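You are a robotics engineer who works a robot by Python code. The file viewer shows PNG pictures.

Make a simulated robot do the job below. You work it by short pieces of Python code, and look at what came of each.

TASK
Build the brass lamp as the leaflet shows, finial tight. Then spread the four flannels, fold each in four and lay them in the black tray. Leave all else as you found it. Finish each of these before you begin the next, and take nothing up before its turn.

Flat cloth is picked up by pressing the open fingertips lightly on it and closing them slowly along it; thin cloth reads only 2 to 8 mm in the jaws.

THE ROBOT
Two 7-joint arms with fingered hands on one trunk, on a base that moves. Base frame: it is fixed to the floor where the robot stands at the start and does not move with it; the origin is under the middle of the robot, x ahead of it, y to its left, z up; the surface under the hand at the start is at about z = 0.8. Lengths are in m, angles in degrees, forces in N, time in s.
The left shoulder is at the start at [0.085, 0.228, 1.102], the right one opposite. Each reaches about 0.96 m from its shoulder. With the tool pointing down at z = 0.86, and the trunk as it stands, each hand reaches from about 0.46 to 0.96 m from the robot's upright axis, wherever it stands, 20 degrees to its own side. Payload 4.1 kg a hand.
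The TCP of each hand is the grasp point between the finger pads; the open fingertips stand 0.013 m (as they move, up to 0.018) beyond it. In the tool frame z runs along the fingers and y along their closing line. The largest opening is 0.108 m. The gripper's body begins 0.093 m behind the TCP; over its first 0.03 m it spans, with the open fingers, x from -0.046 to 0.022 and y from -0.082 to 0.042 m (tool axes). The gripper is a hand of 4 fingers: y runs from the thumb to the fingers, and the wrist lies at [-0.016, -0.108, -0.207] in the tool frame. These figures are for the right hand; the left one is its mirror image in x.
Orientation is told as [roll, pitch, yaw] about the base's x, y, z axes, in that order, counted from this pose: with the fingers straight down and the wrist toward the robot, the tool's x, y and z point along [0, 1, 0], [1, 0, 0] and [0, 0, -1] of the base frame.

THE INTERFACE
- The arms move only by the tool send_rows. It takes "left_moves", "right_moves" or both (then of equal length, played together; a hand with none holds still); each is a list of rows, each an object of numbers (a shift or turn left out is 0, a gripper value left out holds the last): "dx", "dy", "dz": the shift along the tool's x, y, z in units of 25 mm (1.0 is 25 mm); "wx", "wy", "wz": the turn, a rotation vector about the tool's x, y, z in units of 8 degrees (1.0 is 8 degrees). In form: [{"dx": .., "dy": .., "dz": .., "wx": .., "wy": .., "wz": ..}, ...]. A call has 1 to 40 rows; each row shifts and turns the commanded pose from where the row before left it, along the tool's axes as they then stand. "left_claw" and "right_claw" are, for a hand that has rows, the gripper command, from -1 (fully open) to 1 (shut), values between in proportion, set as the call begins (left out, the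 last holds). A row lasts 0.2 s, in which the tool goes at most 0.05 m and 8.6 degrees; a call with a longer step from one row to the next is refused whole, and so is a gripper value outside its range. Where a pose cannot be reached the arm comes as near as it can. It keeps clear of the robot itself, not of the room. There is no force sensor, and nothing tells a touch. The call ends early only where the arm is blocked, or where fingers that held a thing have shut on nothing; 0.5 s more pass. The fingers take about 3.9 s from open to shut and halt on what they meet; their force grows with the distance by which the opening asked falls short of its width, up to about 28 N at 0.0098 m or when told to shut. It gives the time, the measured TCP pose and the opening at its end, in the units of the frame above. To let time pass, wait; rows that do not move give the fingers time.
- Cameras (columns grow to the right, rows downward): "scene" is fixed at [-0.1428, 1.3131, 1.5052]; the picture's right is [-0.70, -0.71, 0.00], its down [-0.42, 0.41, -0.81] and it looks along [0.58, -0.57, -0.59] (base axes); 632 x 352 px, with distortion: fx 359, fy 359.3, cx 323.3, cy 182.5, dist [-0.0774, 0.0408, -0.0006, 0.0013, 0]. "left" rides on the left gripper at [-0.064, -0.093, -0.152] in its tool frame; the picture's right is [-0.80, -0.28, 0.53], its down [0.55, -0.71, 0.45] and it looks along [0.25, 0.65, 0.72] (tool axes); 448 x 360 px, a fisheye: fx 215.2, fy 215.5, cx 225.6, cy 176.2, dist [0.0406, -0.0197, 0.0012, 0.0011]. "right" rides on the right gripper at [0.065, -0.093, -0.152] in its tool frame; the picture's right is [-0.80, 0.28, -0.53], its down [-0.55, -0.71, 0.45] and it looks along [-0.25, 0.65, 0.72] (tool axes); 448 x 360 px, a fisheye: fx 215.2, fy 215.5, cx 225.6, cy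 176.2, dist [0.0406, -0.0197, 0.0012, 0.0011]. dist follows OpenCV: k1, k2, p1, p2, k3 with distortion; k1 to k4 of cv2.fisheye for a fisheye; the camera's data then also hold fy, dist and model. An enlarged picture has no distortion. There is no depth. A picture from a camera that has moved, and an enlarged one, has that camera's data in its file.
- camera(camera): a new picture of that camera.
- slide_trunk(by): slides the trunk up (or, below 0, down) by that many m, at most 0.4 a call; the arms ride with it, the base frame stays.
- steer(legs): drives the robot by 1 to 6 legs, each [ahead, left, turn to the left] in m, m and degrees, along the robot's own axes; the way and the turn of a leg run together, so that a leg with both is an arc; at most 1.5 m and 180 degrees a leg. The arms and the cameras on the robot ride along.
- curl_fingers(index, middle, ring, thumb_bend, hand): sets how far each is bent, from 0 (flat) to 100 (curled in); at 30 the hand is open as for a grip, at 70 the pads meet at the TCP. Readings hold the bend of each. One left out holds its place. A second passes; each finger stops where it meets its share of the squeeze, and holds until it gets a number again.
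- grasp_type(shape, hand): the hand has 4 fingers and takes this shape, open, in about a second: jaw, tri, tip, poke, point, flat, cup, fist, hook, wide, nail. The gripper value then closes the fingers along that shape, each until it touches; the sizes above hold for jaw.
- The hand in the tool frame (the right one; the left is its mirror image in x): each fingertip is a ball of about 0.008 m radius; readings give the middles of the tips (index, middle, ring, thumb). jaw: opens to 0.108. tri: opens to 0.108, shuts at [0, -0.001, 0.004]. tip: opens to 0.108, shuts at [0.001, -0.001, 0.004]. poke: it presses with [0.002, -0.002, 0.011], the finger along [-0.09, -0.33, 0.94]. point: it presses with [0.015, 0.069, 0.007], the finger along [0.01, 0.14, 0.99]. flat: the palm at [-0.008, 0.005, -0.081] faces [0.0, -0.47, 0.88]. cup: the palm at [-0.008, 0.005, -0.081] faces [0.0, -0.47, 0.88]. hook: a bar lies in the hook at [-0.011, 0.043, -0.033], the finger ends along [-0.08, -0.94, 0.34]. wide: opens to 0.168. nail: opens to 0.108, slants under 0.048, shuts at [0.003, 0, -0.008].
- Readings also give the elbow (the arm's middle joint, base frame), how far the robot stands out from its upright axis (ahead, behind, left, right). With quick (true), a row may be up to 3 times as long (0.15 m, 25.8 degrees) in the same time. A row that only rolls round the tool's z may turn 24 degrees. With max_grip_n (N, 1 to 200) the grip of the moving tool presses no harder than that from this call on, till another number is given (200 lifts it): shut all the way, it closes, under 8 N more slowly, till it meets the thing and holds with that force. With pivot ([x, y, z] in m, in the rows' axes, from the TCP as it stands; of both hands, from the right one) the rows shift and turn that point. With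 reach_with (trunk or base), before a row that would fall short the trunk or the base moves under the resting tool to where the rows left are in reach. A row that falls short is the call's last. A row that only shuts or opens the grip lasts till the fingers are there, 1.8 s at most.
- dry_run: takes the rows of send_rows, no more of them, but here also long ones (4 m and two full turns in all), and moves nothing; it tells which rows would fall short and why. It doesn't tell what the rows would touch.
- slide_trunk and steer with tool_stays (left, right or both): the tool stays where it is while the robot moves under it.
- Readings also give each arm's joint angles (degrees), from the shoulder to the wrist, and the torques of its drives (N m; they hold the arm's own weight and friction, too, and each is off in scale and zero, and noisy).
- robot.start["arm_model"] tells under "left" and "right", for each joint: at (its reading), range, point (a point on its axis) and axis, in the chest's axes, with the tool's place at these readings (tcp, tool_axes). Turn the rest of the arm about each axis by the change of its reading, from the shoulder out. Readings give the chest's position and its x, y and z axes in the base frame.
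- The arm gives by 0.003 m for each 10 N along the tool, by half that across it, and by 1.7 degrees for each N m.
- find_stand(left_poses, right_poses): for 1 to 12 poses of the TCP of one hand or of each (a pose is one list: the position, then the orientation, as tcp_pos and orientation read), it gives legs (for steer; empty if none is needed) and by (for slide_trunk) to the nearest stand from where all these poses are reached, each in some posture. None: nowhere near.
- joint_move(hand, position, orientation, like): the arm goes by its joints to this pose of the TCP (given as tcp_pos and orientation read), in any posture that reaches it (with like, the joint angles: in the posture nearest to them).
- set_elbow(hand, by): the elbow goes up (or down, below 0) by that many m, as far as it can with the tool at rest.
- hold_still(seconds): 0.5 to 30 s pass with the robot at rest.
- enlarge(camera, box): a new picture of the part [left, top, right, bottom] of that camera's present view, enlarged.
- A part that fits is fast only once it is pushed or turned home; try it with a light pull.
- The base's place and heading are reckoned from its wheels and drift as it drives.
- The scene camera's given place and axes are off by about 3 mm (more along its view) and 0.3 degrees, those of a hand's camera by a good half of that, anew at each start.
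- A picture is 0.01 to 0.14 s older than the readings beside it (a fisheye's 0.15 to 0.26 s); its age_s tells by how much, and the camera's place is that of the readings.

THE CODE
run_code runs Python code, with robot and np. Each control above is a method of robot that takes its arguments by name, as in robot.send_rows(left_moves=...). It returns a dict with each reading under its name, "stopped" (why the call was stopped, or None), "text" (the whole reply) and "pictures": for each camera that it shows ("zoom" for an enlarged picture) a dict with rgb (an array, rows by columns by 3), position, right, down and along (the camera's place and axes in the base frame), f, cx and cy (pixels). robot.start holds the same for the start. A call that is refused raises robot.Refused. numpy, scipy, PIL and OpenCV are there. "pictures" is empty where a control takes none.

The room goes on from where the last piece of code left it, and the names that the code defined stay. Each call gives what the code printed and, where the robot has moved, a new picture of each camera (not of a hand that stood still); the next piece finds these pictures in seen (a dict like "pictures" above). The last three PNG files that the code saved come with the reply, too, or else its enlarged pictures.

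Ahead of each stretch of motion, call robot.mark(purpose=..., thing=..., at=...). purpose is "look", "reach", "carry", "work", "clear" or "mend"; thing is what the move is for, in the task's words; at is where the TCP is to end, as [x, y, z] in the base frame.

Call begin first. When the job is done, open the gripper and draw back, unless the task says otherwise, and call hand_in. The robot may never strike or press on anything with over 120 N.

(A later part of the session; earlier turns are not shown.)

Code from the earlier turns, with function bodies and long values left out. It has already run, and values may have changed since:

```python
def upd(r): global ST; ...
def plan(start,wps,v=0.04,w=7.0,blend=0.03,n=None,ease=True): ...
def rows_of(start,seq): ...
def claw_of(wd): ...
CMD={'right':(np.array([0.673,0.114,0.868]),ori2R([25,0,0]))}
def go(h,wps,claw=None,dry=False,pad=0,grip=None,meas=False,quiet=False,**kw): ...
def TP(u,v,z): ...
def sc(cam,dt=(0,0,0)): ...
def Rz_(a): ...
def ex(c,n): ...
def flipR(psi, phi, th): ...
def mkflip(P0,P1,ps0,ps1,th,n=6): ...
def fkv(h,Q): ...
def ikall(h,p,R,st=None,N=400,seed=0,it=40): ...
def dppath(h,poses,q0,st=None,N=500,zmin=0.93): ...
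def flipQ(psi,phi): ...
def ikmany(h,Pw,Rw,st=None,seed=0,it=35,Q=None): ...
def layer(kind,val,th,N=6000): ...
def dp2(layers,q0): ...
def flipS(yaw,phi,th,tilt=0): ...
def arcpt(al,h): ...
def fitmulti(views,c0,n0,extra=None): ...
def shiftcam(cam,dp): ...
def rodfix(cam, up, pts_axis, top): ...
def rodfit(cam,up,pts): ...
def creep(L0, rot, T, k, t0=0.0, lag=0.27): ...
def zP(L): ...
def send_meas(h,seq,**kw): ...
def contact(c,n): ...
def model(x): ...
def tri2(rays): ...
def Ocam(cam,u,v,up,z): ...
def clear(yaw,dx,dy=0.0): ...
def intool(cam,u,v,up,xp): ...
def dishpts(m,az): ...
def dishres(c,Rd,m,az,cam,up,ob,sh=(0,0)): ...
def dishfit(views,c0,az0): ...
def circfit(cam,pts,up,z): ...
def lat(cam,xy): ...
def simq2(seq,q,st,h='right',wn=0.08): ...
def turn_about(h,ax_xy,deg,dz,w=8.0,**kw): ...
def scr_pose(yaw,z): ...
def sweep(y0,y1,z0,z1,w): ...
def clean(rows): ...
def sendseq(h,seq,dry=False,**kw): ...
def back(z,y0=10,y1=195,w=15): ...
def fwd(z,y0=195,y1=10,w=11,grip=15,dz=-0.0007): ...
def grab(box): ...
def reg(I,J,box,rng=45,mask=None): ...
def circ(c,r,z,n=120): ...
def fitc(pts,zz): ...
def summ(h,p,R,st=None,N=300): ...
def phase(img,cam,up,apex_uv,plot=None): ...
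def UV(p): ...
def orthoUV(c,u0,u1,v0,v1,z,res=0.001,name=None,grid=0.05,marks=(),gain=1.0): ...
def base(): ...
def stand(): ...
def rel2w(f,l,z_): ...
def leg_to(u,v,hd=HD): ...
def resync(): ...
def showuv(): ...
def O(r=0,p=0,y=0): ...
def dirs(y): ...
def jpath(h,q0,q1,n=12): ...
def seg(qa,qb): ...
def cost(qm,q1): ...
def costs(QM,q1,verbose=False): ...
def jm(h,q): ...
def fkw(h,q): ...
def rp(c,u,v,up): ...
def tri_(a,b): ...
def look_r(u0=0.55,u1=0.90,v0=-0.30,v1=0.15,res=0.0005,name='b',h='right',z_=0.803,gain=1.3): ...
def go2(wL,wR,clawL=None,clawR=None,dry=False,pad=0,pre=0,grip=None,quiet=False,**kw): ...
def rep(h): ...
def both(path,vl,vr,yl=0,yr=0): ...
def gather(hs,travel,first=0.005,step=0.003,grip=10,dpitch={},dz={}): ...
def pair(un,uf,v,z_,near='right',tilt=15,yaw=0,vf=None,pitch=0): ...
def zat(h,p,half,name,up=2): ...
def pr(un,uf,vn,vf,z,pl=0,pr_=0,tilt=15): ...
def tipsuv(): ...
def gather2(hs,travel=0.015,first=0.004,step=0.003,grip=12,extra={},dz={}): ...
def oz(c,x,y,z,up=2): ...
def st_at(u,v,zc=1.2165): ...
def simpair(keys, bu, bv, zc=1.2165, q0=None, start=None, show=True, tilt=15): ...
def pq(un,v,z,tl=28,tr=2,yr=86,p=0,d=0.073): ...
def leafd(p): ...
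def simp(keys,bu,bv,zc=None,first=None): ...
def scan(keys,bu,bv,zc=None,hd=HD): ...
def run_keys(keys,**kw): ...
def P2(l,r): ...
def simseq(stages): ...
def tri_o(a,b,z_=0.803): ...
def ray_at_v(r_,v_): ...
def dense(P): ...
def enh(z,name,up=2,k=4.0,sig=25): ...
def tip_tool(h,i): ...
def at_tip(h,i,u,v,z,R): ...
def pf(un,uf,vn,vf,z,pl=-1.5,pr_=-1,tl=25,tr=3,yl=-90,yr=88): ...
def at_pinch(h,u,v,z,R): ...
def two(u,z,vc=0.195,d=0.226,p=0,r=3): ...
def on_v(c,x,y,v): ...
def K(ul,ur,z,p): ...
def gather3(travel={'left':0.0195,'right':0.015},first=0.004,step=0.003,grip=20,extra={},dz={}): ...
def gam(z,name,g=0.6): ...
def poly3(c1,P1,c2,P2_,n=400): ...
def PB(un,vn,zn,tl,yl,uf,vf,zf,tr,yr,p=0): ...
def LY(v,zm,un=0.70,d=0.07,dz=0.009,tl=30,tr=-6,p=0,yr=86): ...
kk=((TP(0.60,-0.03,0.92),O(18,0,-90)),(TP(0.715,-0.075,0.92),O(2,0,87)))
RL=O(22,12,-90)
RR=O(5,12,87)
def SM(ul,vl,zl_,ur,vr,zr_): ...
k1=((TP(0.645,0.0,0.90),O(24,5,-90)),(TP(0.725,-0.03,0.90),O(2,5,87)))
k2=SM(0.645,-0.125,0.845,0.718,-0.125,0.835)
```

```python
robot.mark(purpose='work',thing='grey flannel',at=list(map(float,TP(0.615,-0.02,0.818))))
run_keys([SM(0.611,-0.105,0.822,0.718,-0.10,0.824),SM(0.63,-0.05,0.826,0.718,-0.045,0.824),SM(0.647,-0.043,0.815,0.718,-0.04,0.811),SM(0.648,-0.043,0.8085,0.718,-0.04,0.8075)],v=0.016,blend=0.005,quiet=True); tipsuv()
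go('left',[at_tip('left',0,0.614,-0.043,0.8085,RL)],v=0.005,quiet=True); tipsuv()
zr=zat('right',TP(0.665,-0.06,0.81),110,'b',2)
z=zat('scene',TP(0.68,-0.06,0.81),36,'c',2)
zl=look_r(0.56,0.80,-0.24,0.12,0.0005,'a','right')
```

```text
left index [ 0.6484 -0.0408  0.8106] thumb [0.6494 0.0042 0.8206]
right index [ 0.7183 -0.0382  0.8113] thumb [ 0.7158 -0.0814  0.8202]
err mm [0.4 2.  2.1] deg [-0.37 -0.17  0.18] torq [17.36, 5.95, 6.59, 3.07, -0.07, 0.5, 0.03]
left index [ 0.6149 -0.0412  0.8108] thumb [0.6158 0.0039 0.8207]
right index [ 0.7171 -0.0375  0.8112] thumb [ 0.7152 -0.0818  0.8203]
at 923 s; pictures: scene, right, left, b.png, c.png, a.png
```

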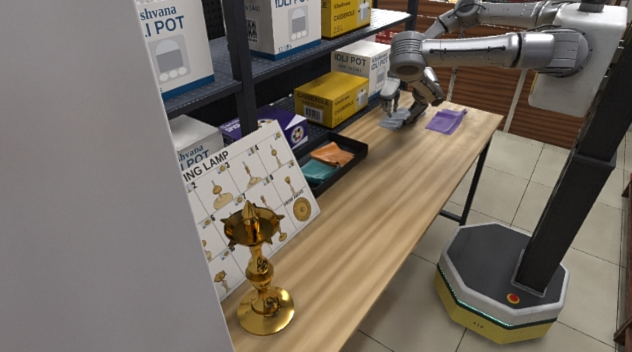

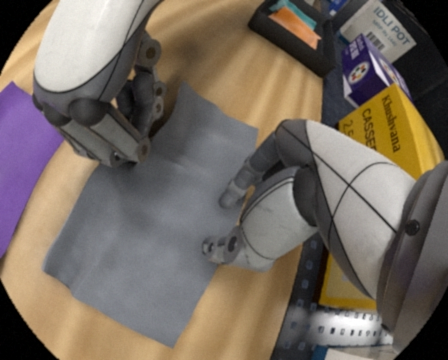

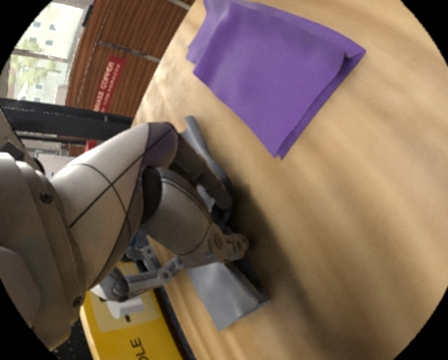

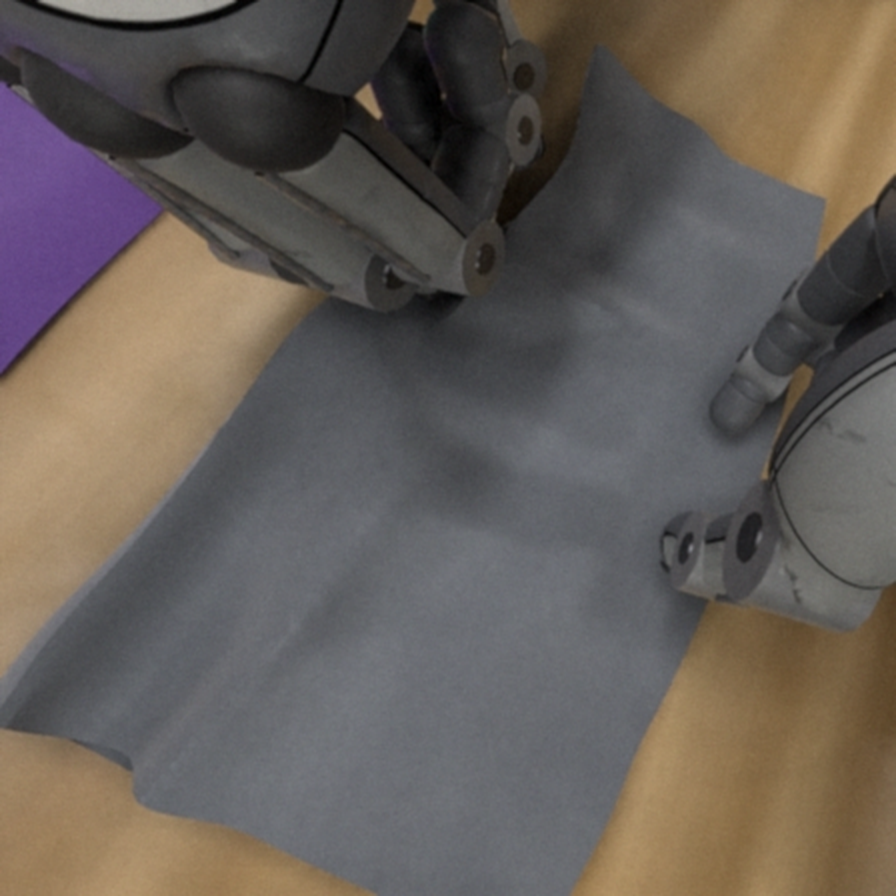

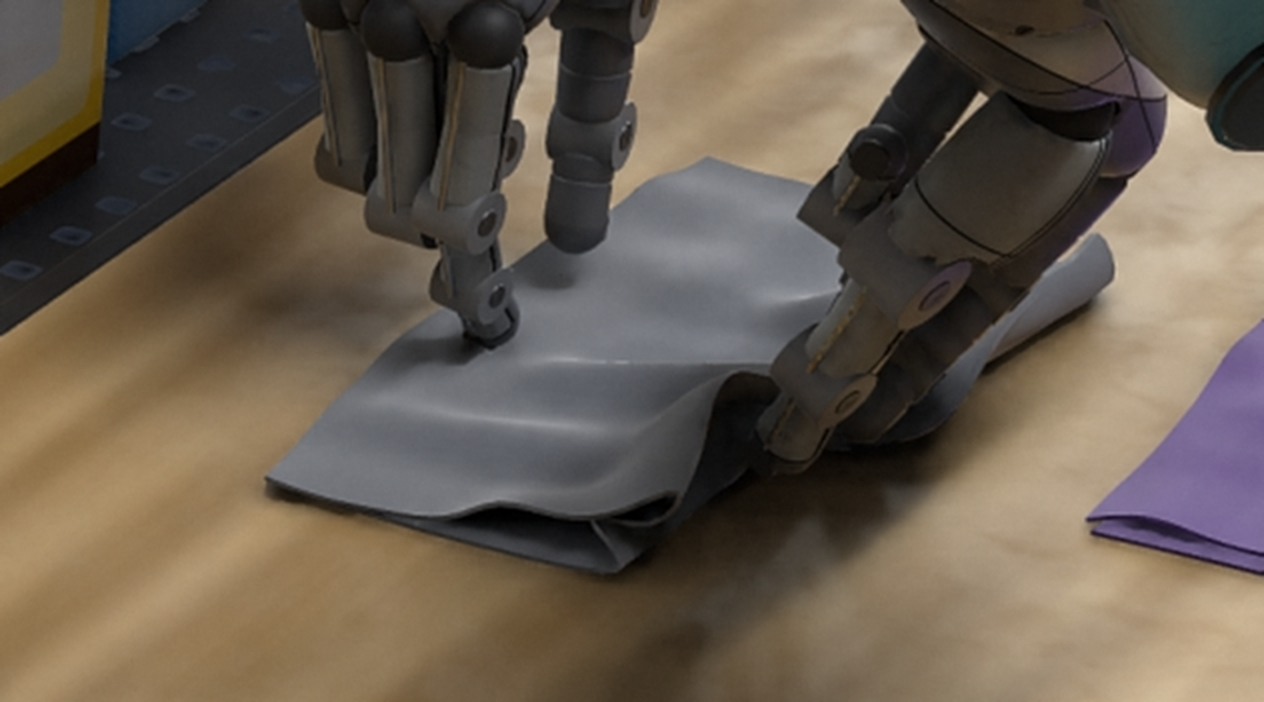

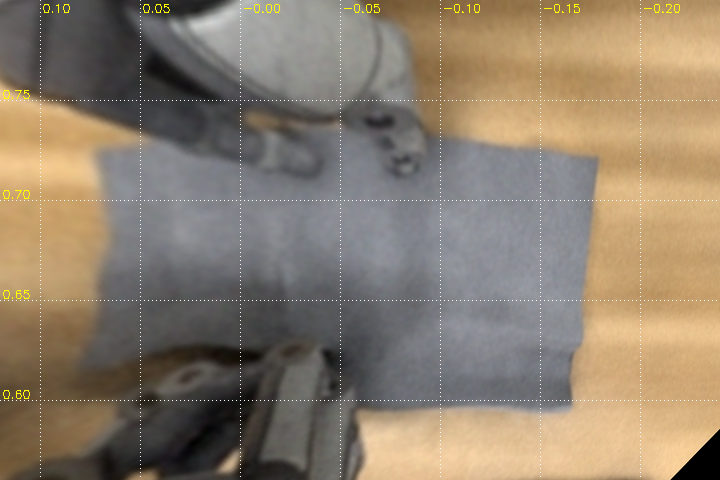

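```python
robot.mark(purpose='clear',thing='grey flannel',at=list(map(float,TP(0.60,-0.03,0.86))))
run_keys([SM(0.613,-0.043,0.825,0.718,-0.04,0.825),SM(0.59,-0.055,0.85,0.72,-0.055,0.85)],v=0.016,blend=0.005,quiet=True); tipsuv()
zl=zat('left',TP(0.63,0.01,0.81),75,None,2); gam(zl,'b',0.7)
z=zat('scene',TP(0.67,-0.04,0.81),36,'c',2)
zr=look_r(0.56,0.80,-0.24,0.12,0.0005,'a','right')
```

```text
left index [ 0.5899 -0.0539  0.8499] thumb [ 0.5914 -0.0081  0.8607]
right index [ 0.7201 -0.0525  0.8502] thumb [ 0.7182 -0.0975  0.8598]
at 924 s; pictures: scene, right, left, b.png, c.png, a.png
```

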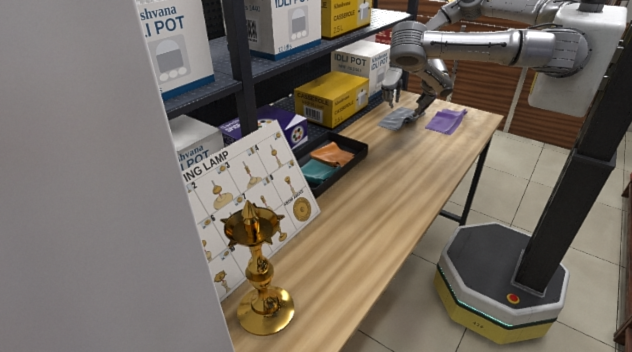

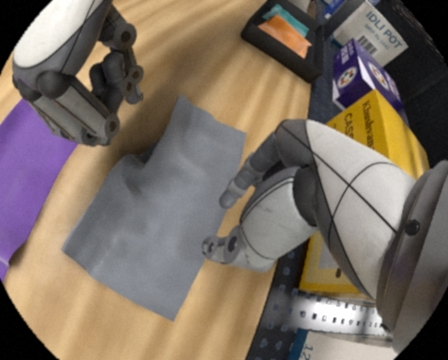

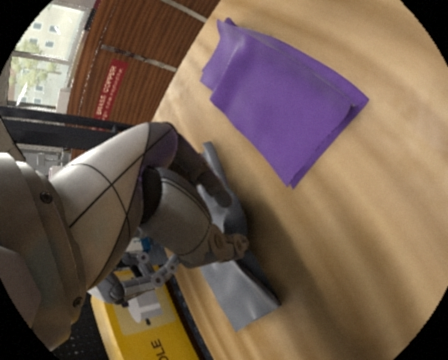

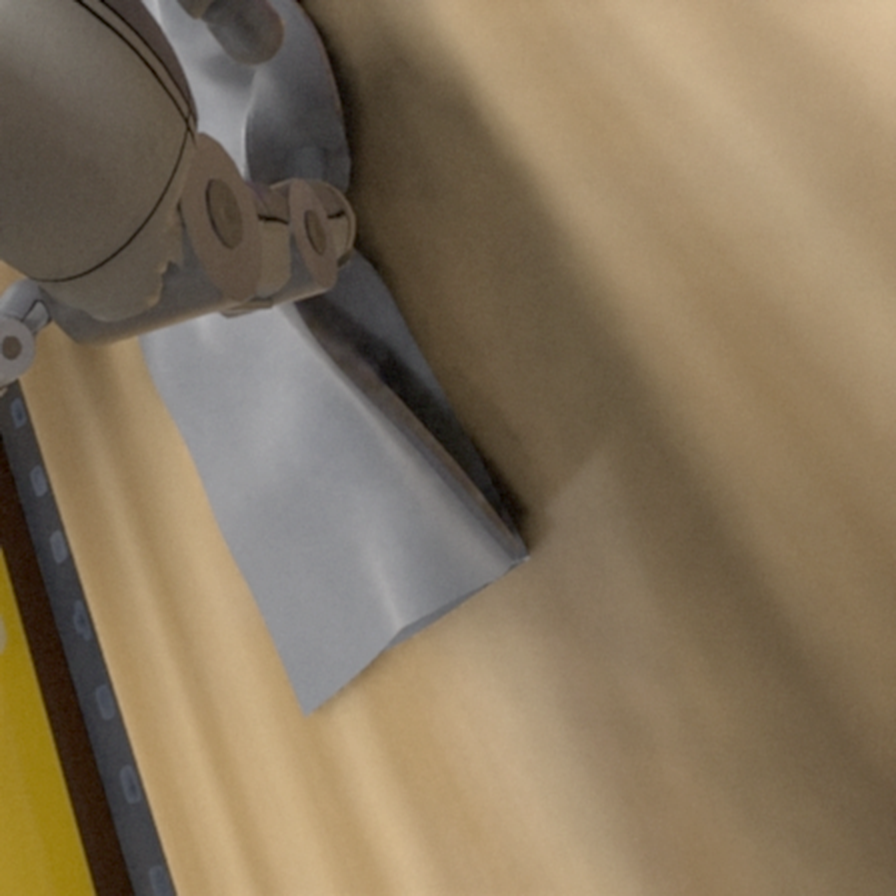

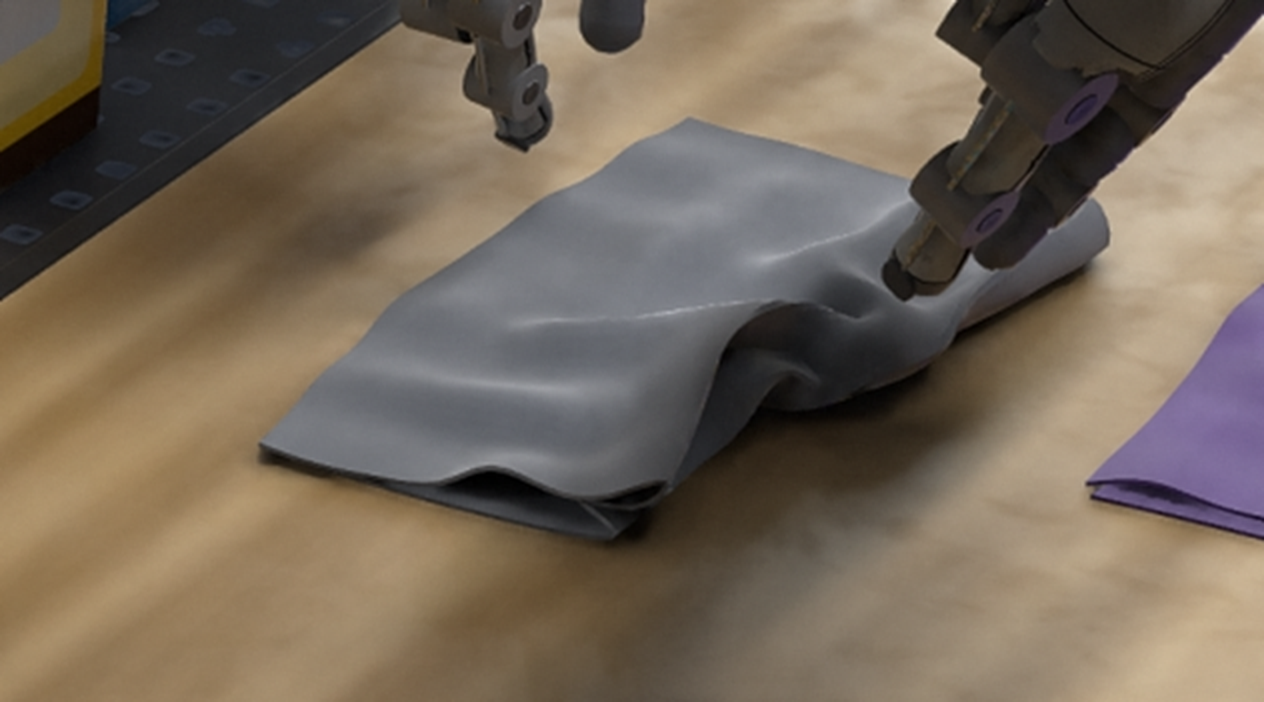

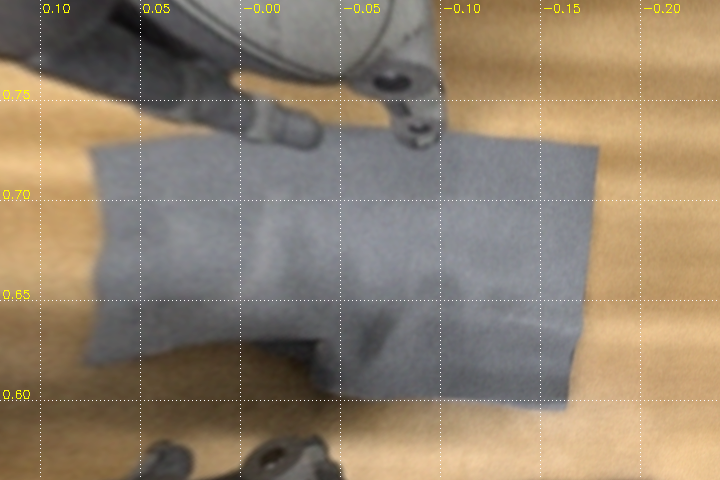

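```python
zr=zat('right',TP(0.68,-0.16,0.805),60,None,2); enh(zr,'a',k=3.0)
z=zat('scene',TP(0.64,-0.01,0.81),20,None,2); gam(z,'c',0.6); zc=sc(z,dt=tuple(TP(-0.002,0.017,0.004)))
zr2=zat('right',TP(0.63,-0.02,0.81),50,None,2); gam(zr2,'b',0.7)
```

```text
at 924 s; pictures: a.png, c.png, b.png
```

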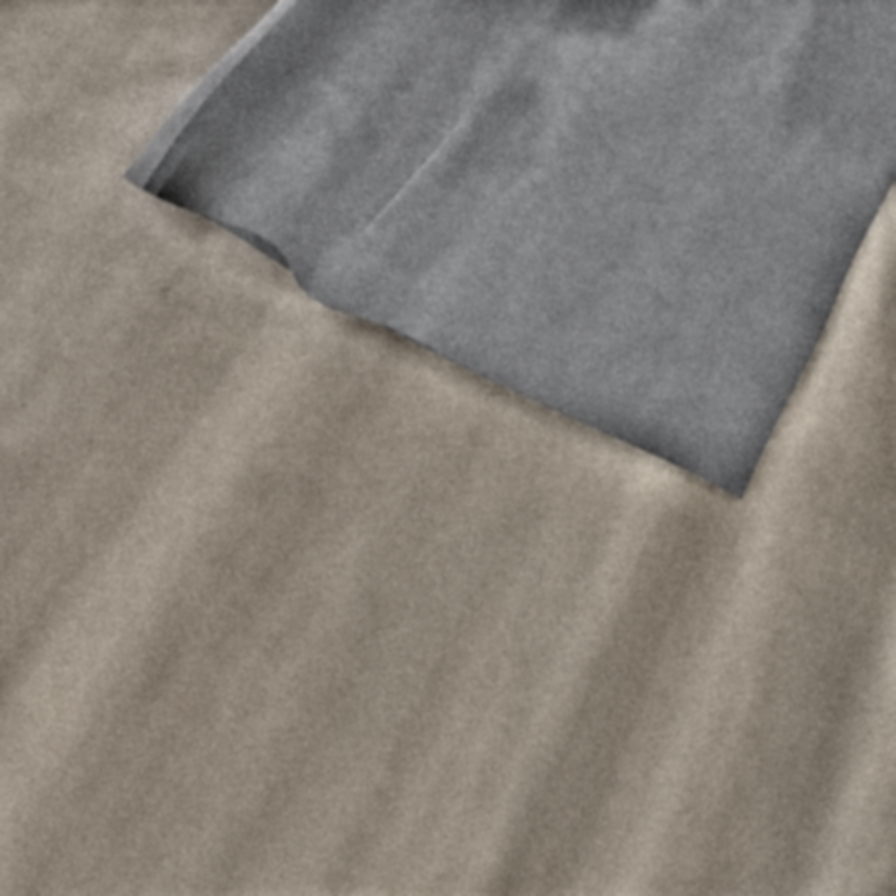

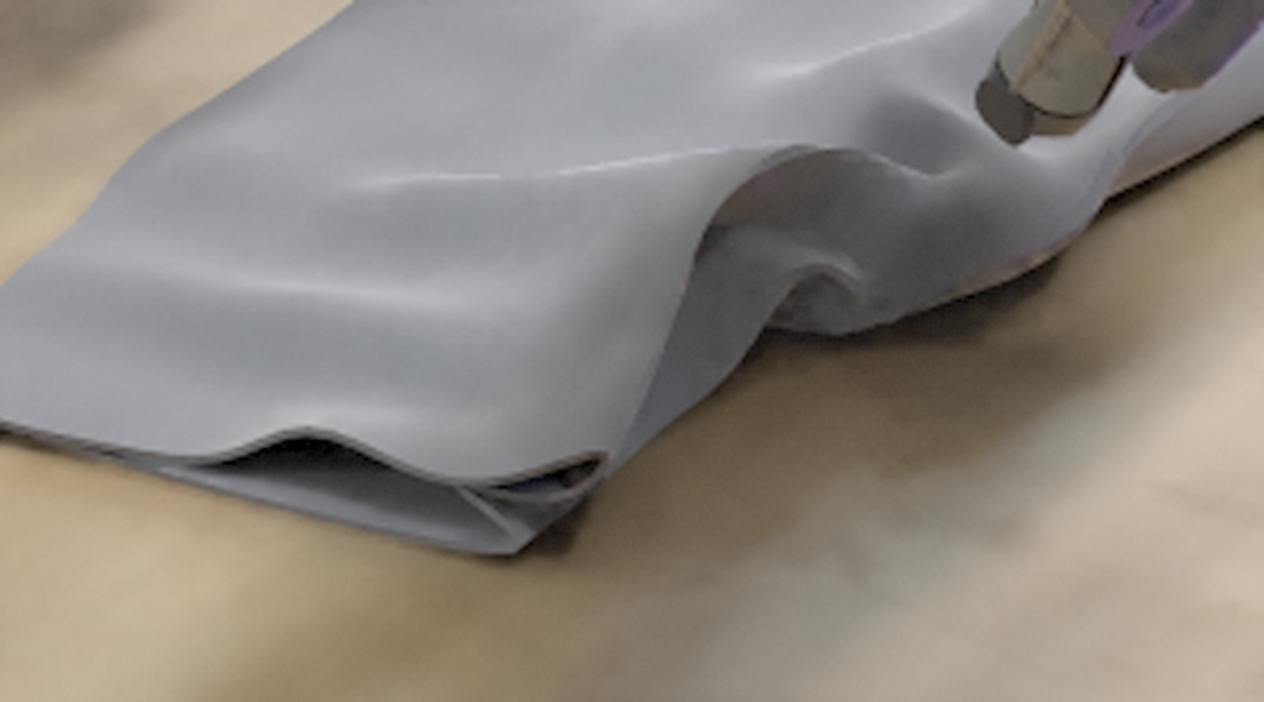

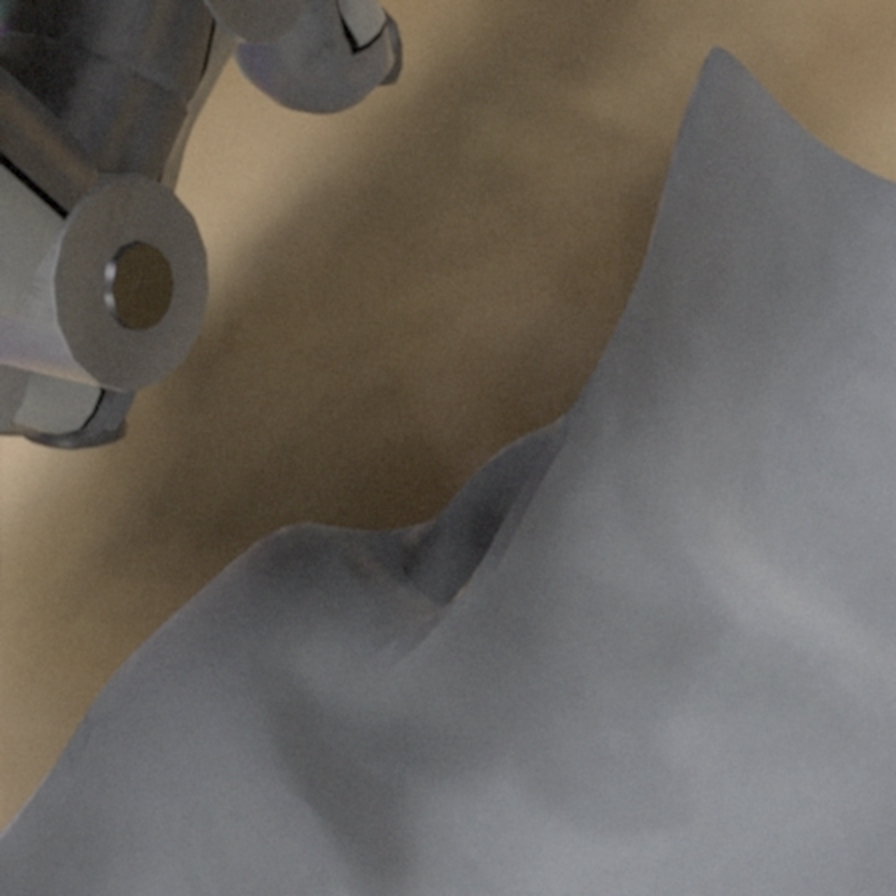

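```python
robot.mark(purpose='work',thing='grey flannel',at=list(map(float,TP(0.605,0.035,0.818))))
run_keys([SM(0.612,0.008,0.828,0.715,0.01,0.822),SM(0.636,0.012,0.820,0.715,0.012,0.810),SM(0.648,0.012,0.814,0.715,0.012,0.8075),SM(0.649,0.012,0.8085,0.715,0.012,0.8075)],v=0.012,blend=0.004,quiet=True); tipsuv()
z=zat('scene',TP(0.64,0.0,0.81),26,None,2); gam(z,'b',0.7)
go('left',[at_tip('left',0,0.612,0.012,0.8085,RL)],v=0.005,quiet=True); tipsuv()
robot.mark(purpose='clear',thing='grey flannel',at=list(map(float,TP(0.60,-0.03,0.86))))
run_keys([SM(0.612,0.012,0.828,0.715,0.012,0.825),SM(0.60,-0.055,0.85,0.72,-0.04,0.86)],v=0.016,blend=0.008,quiet=True); tipsuv()
z=zat('scene',TP(0.67,-0.04,0.81),36,'c',2)
zr=look_r(0.56,0.80,-0.24,0.12,0.0005,'a','right')
```

```text
left index [0.6496 0.0149 0.8106] thumb [0.6501 0.0597 0.8209]
right index [0.7153 0.0149 0.8101] thumb [ 0.7137 -0.0294  0.8198]
err mm [-0.7  2.6  1.8] deg [-0.29 -0.06  0.  ] torq [18.27, 6.77, 7.39, 2.91, -0.43, 0.47, -0.04]
left index [0.6114 0.0124 0.8099] thumb [0.6124 0.0593 0.8208]
right index [0.7165 0.0136 0.8111] thumb [ 0.7135 -0.0305  0.8202]
left index [ 0.6006 -0.0529  0.8509] thumb [ 0.6015 -0.006   0.8618]
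right index [ 0.7197 -0.0377  0.8583] thumb [ 0.7173 -0.0824  0.8688]
at 931 s; pictures: scene, right, left, b.png, c.png, a.png
```

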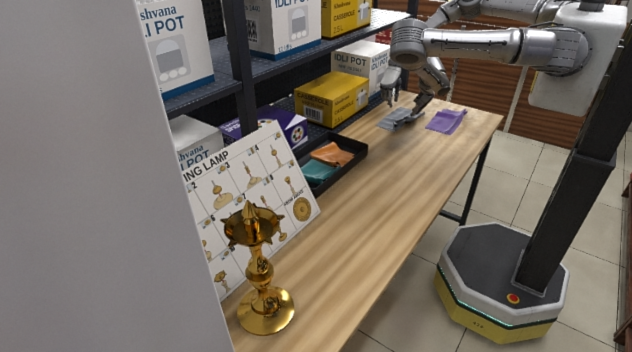

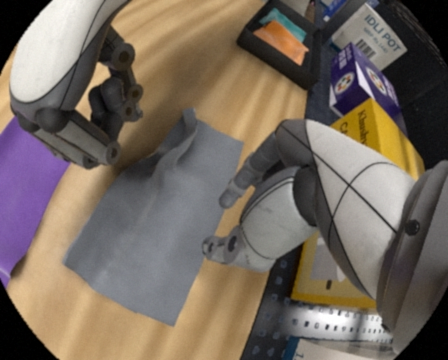

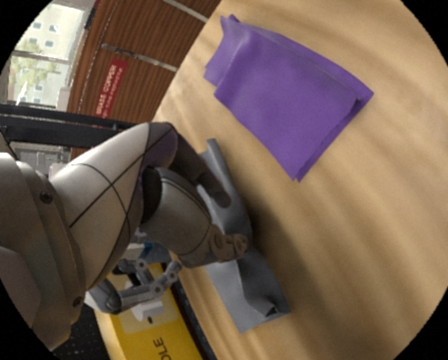

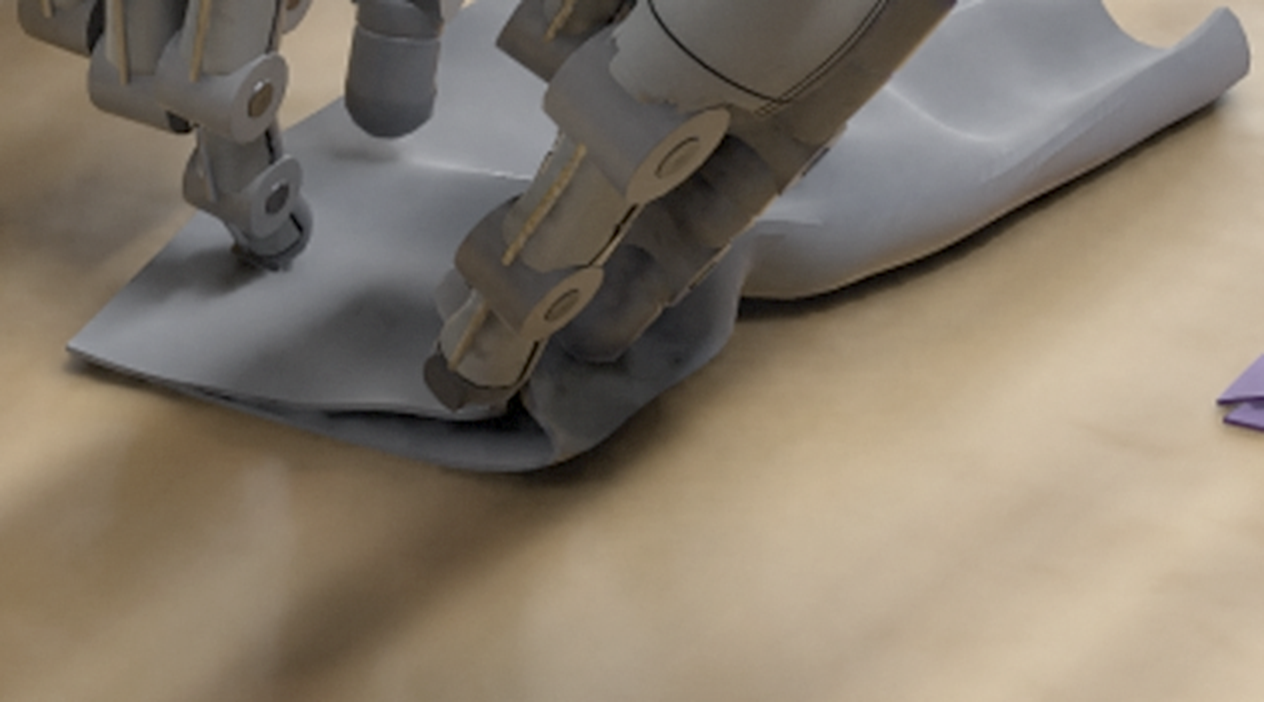

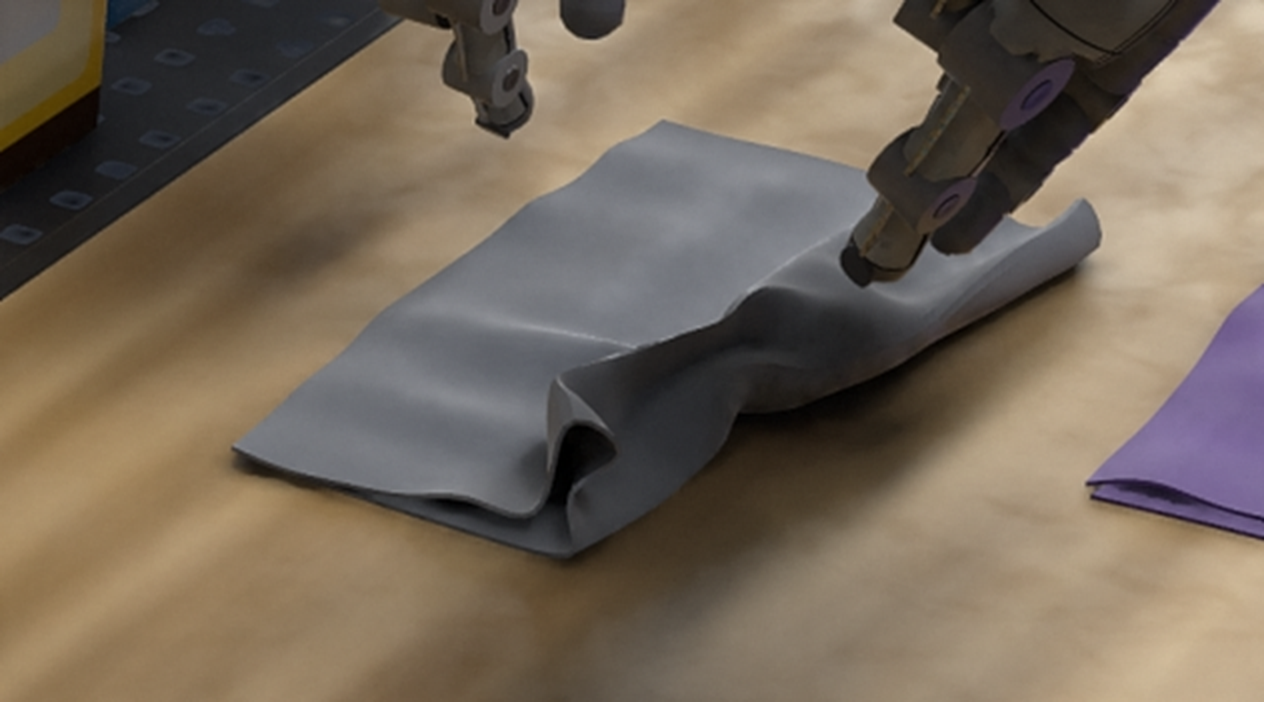

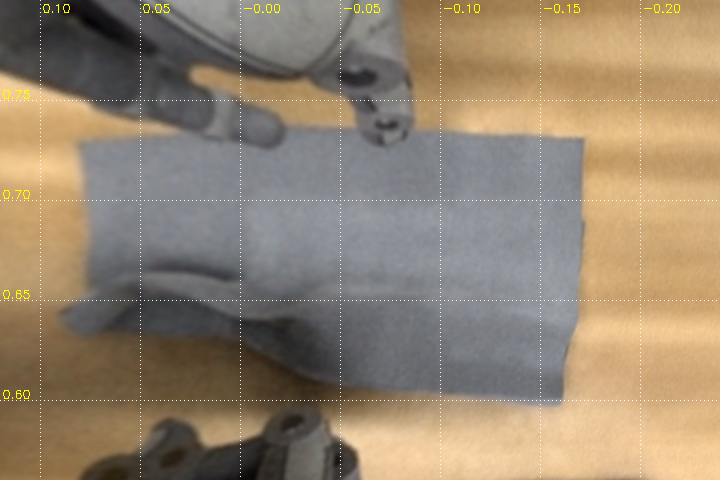

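```python
zr=zat('right',TP(0.70,-0.17,0.805),35,None,2); enh(zr,'a',k=3.0)
k1=P2((0.64,0.04,0.89,12,4,-60),(0.71,-0.14,0.89,4,4,58))
k2=P2((0.70,0.060,0.84,-3,-1,0),(0.703,-0.159,0.84,3,-1,0))
r=robot.dry_run(**{h+'_moves':rows_of(CMD[h],plan(CMD[h],[k1[i],k2[i]],v=0.03,w=7.5)) for i,h in enumerate(('left',))}); print(r['text'])
r=robot.dry_run(**{'right_moves':rows_of(CMD['right'],plan(CMD['right'],[k1[1],k2[1]],v=0.03,w=7.5))}); print(r['text'])
showuv()
simseq([(0.0674,-0.0601,[k1,k2])])
```

```text
every row is in reach
left fingertips at the last pose, as now bent (base frame): [[0.698, 0.197, 0.837], [0.669, 0.205, 0.891], [0.661, 0.221, 0.899], [0.652, 0.19, 0.837]]
every row is in reach
right fingertips at the last pose, as now bent (base frame): [[0.743, -0.018, 0.836], [0.718, -0.036, 0.89], [0.717, -0.054, 0.898], [0.698, -0.028, 0.836]]
t 930.8 base [ 0.0674 -0.0601] 10.8 chest z 1.2231
  left [ 0.5994 -0.0303  0.8592] [ 21.9  11.8 -90. ] w 0.0296 q [  84   45 -112  124   30  -39   28] el [0.51 0.33 1.24]
  right [ 0.7187 -0.0588  0.8673] [ 4.8 11.9 87. ] w 0.0303 q [  92   28 -121   64  -27   41  113] el [ 0.54 -0.34  1.26]
base 0.0674 -0.0601
   left [0.64 0.04 0.89] e 0.000 m 20 q [ 68.  57. -89. 124.  39. -48.  36.] el [0.45 0.42 1.19] wr [0.57 0.11 1.1 ]
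   left [0.7  0.06 0.84] e 0.000 m 20 q [ 47.  44. -70. 112.  21. -74.  83.] el [0.42 0.39 1.05] wr [0.59 0.09 1.04]
   right [ 0.71 -0.14  0.89] e 0.000 m 26 q [  93.   46. -121.   85.  -37.   18.  140.] el [ 0.51 -0.45  1.29] wr [ 0.69 -0.24  1.1 ]
   right [ 0.703 -0.159  0.84 ] e 0.000 m 7 q [  71.   46. -101.  112.   25.  -63.  108.] el [ 0.49 -0.48  1.17] wr [ 0.59 -0.19  1.04]
at 931 s; pictures: scene, a.png
```

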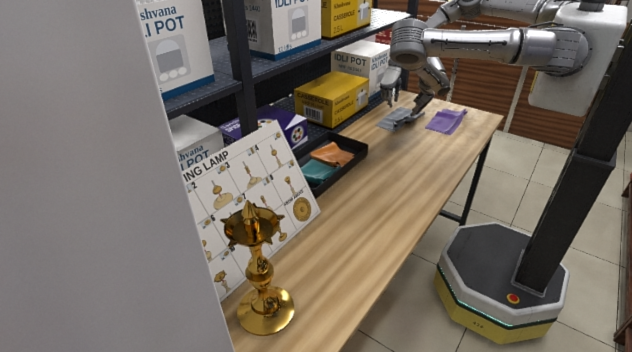

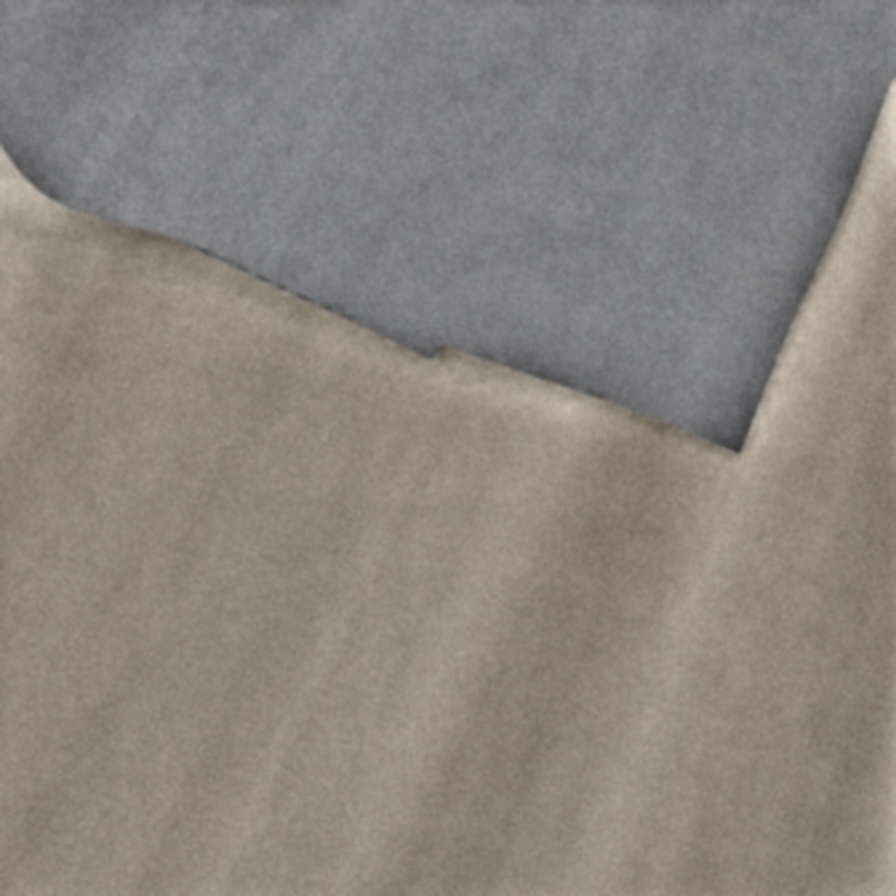

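```python
robot.mark(purpose='mend',thing='grey flannel',at=list(map(float,k2[0][0])))
run_keys([k1,k2],v=0.03,w=7.5,blend=0.02,clawL=claw_of(0.034),clawR=claw_of(0.034))
showuv(); tipsuv()
zl=look_r(0.56,0.80,-0.24,0.12,0.0005,'a','left')
zr=look_r(0.56,0.80,-0.24,0.12,0.0005,'b','right')
z=zat('scene',TP(0.68,-0.04,0.81),36,'c',2)
```

```text
t 934.7 left [0.6999 0.062  0.8412] [-3.  -0.9  0. ] err [-0.1  2.   1.2] w 0.0329 tq [20.46, 8.21, 9.84, 3.6] el [0.46 0.39 1.13]
     tip y [0.0251, -0.0044, -0.0082, -0.0247] z [0.8381 0.8917 0.8991 0.8369]
t 934.7 right [ 0.7029 -0.1581  0.8395] [ 3.  -1.   0.1] err [-0.1  0.9 -0.5] w 0.0335 tq [22.08, 5.12, 5.45, -2.73] el [ 0.53 -0.38  1.32]
     tip y [0.0256, -0.0039, -0.0077, -0.0254] z [0.8361 0.8901 0.897  0.8365]
t 934.7 base [ 0.0674 -0.0601] 10.8 chest z 1.2204
  left [0.6999 0.062  0.8412] [-3.  -0.9  0. ] w 0.0329 q [ 61  49 -88 114  24 -68  97] el [0.46 0.39 1.13]
  right [ 0.7029 -0.1581  0.8395] [ 3.  -1.   0.1] w 0.0335 q [ 100   37 -139  111   19  -44  144] el [ 0.53 -0.38  1.32]
left index [0.7251 0.0614 0.8381] thumb [0.6753 0.0638 0.8369]
right index [ 0.7286 -0.158   0.8361] thumb [ 0.6775 -0.1596  0.8365]
at 935 s; pictures: scene, right, left, a.png, b.png, c.png
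```

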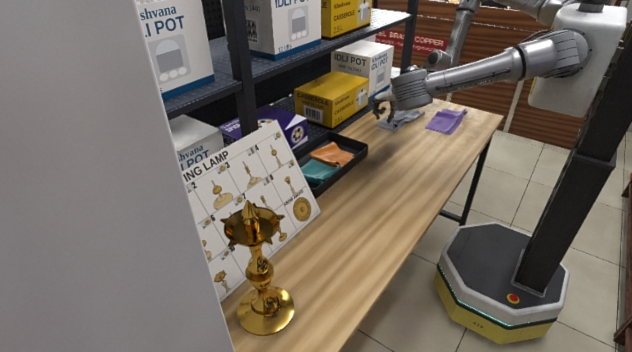

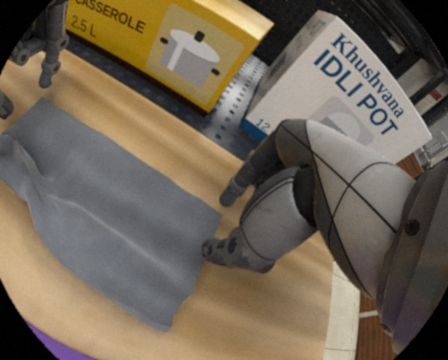

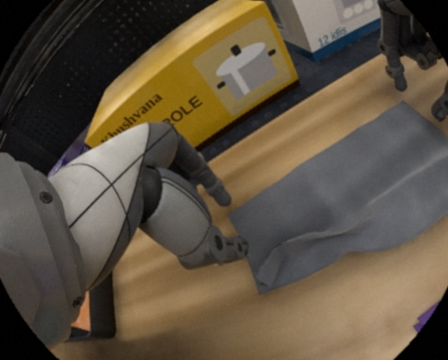

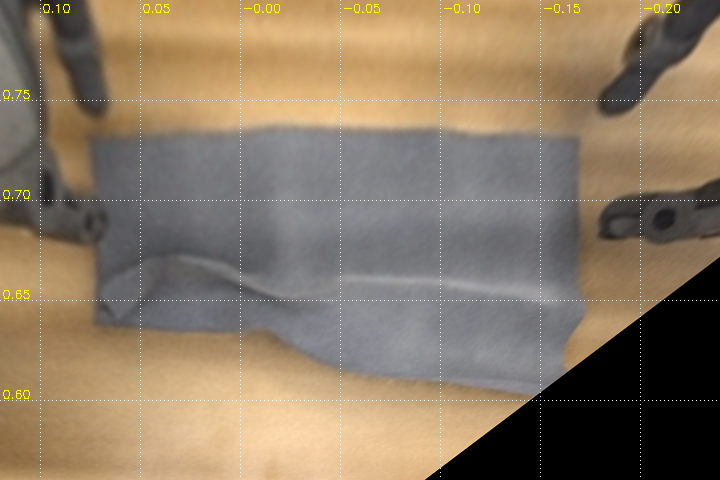

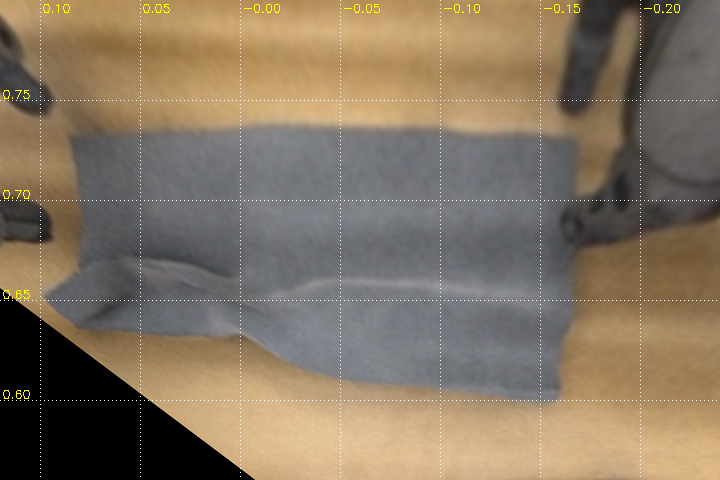

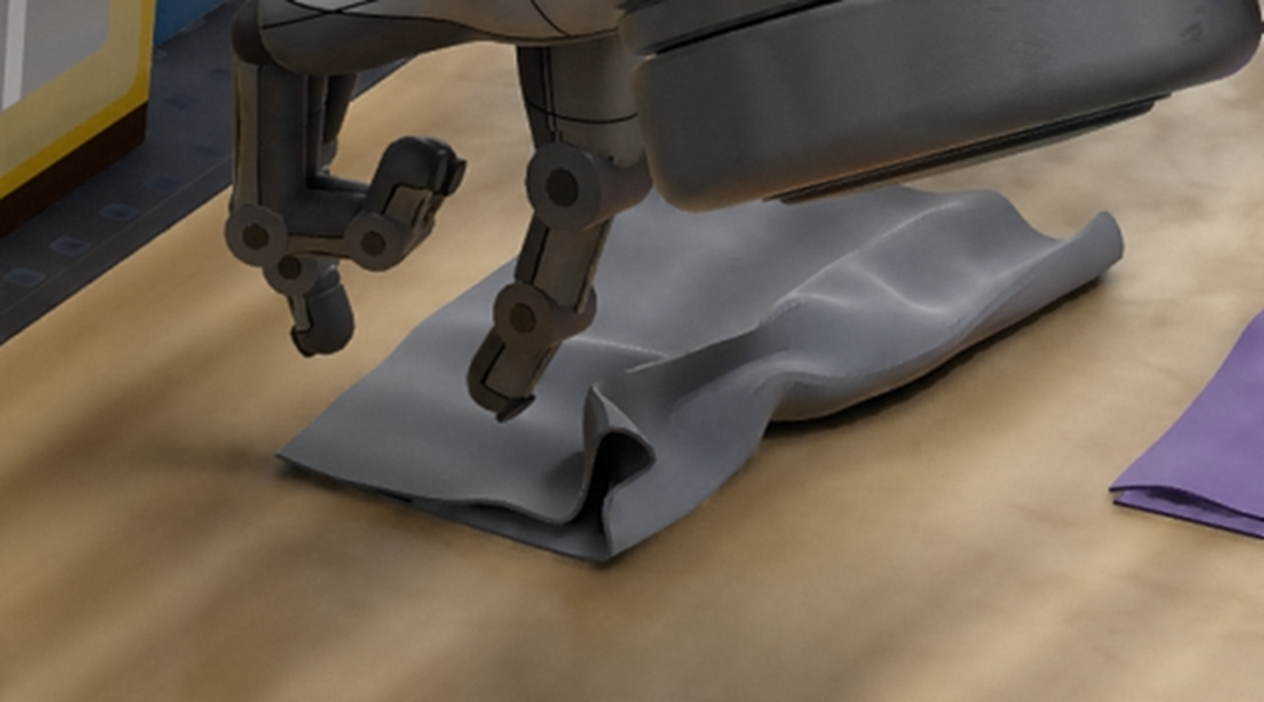

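```python
kd=P2((0.6995,0.060,0.8105,-3,-0.3,0),(0.7005,-0.156,0.8108,3,-0.3,0))
robot.mark(purpose='reach',thing='grey flannel',at=list(map(float,kd[0][0])))
run_keys([kd],v=0.012); tipsuv()
robot.mark(purpose='work',thing='grey flannel',at=list(map(float,TP(0.67,0.06,0.86))))
gather3(travel={'left':0.0155,'right':0.0155},grip=13)
run_keys([P2((0.682,0.060,0.83,-3,0,0),(0.683,-0.156,0.83,3,0,0)),P2((0.665,0.060,0.875,-3,0,0),(0.665,-0.156,0.875,3,0,0))],v=0.012,blend=0.01)
zl=zat('left',TP(0.67,0.05,0.85),70,'a',2)
zr=zat('right',TP(0.67,-0.15,0.85),70,'b',2)
z=zat('scene',TP(0.68,-0.03,0.84),40,'c',2)
```

```text
t 935.9 left [0.6992 0.0617 0.8144] [-3.3 -0.5  0. ] err [-0.3  1.7  3.9] w 0.0335 tq [16.96, 7.78, 6.94, 2.45] el [0.46 0.39 1.11]
     tip y [0.0251, -0.0044, -0.0082, -0.0247] z [0.8111 0.8649 0.8722 0.8103]
t 935.9 right [ 0.7    -0.1554  0.8146] [2.9 0.  0.1] err [-0.5  0.6  3.8] w 0.0342 tq [17.65, 3.78, 3.79, -1.52] el [ 0.53 -0.4   1.27]
     tip y [0.0256, -0.0039, -0.0077, -0.0236] z [0.8108 0.8653 0.8723 0.811 ]
left index [0.7243 0.0611 0.8111] thumb [0.6745 0.0635 0.8103]
right index [ 0.7256 -0.1553  0.8108] thumb [ 0.6765 -0.1571  0.811 ]
t 937.5 left [0.6847 0.0616 0.8144] [-3.  -0.4 -0.1] err [0.7 1.6 3.9] w 0.0153 tq [16.9, 8.26, 6.69, 3.14] el [0.45 0.39 1.11]
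     tip y [0.018, -0.0044, -0.0082, -0.011] z [0.8099 0.8649 0.8724 0.8114]
t 937.5 right [ 0.686  -0.1552  0.8149] [ 3.  -0.4  0. ] err [1.  0.8 4.1] w 0.0013 tq [15.84, 3.63, 4.54, -0.26] el [ 0.52 -0.43  1.25]
     tip y [0.0104, -0.0039, -0.0077, -0.0105] z [0.8092 0.8656 0.8725 0.8116]
t 939.8 left [0.6652 0.0615 0.8763] [-2.9 -0.2  0. ] err [0.2 1.5 1.3] w 0.0055 tq [19.34, 7.78, 9.57, 2.75] el [0.45 0.41 1.14]
     tip y [0.0156, -0.0027, -0.0038, 0.0006] z [0.8723 0.939  0.9457 0.874 ]
t 939.8 right [ 0.6653 -0.1546  0.8747] [ 3.  -0.2  0.1] err [ 0.3  1.4 -0.3] w 0.0 tq [20.95, 4.57, 7.26, -1.58] el [ 0.51 -0.44  1.3 ]
     tip y [0.005, -0.0014, -0.0054, -0.0108] z [0.8696 0.9366 0.9429 0.8702]
at 940 s; pictures: scene, right, left, a.png, b.png, c.png
```

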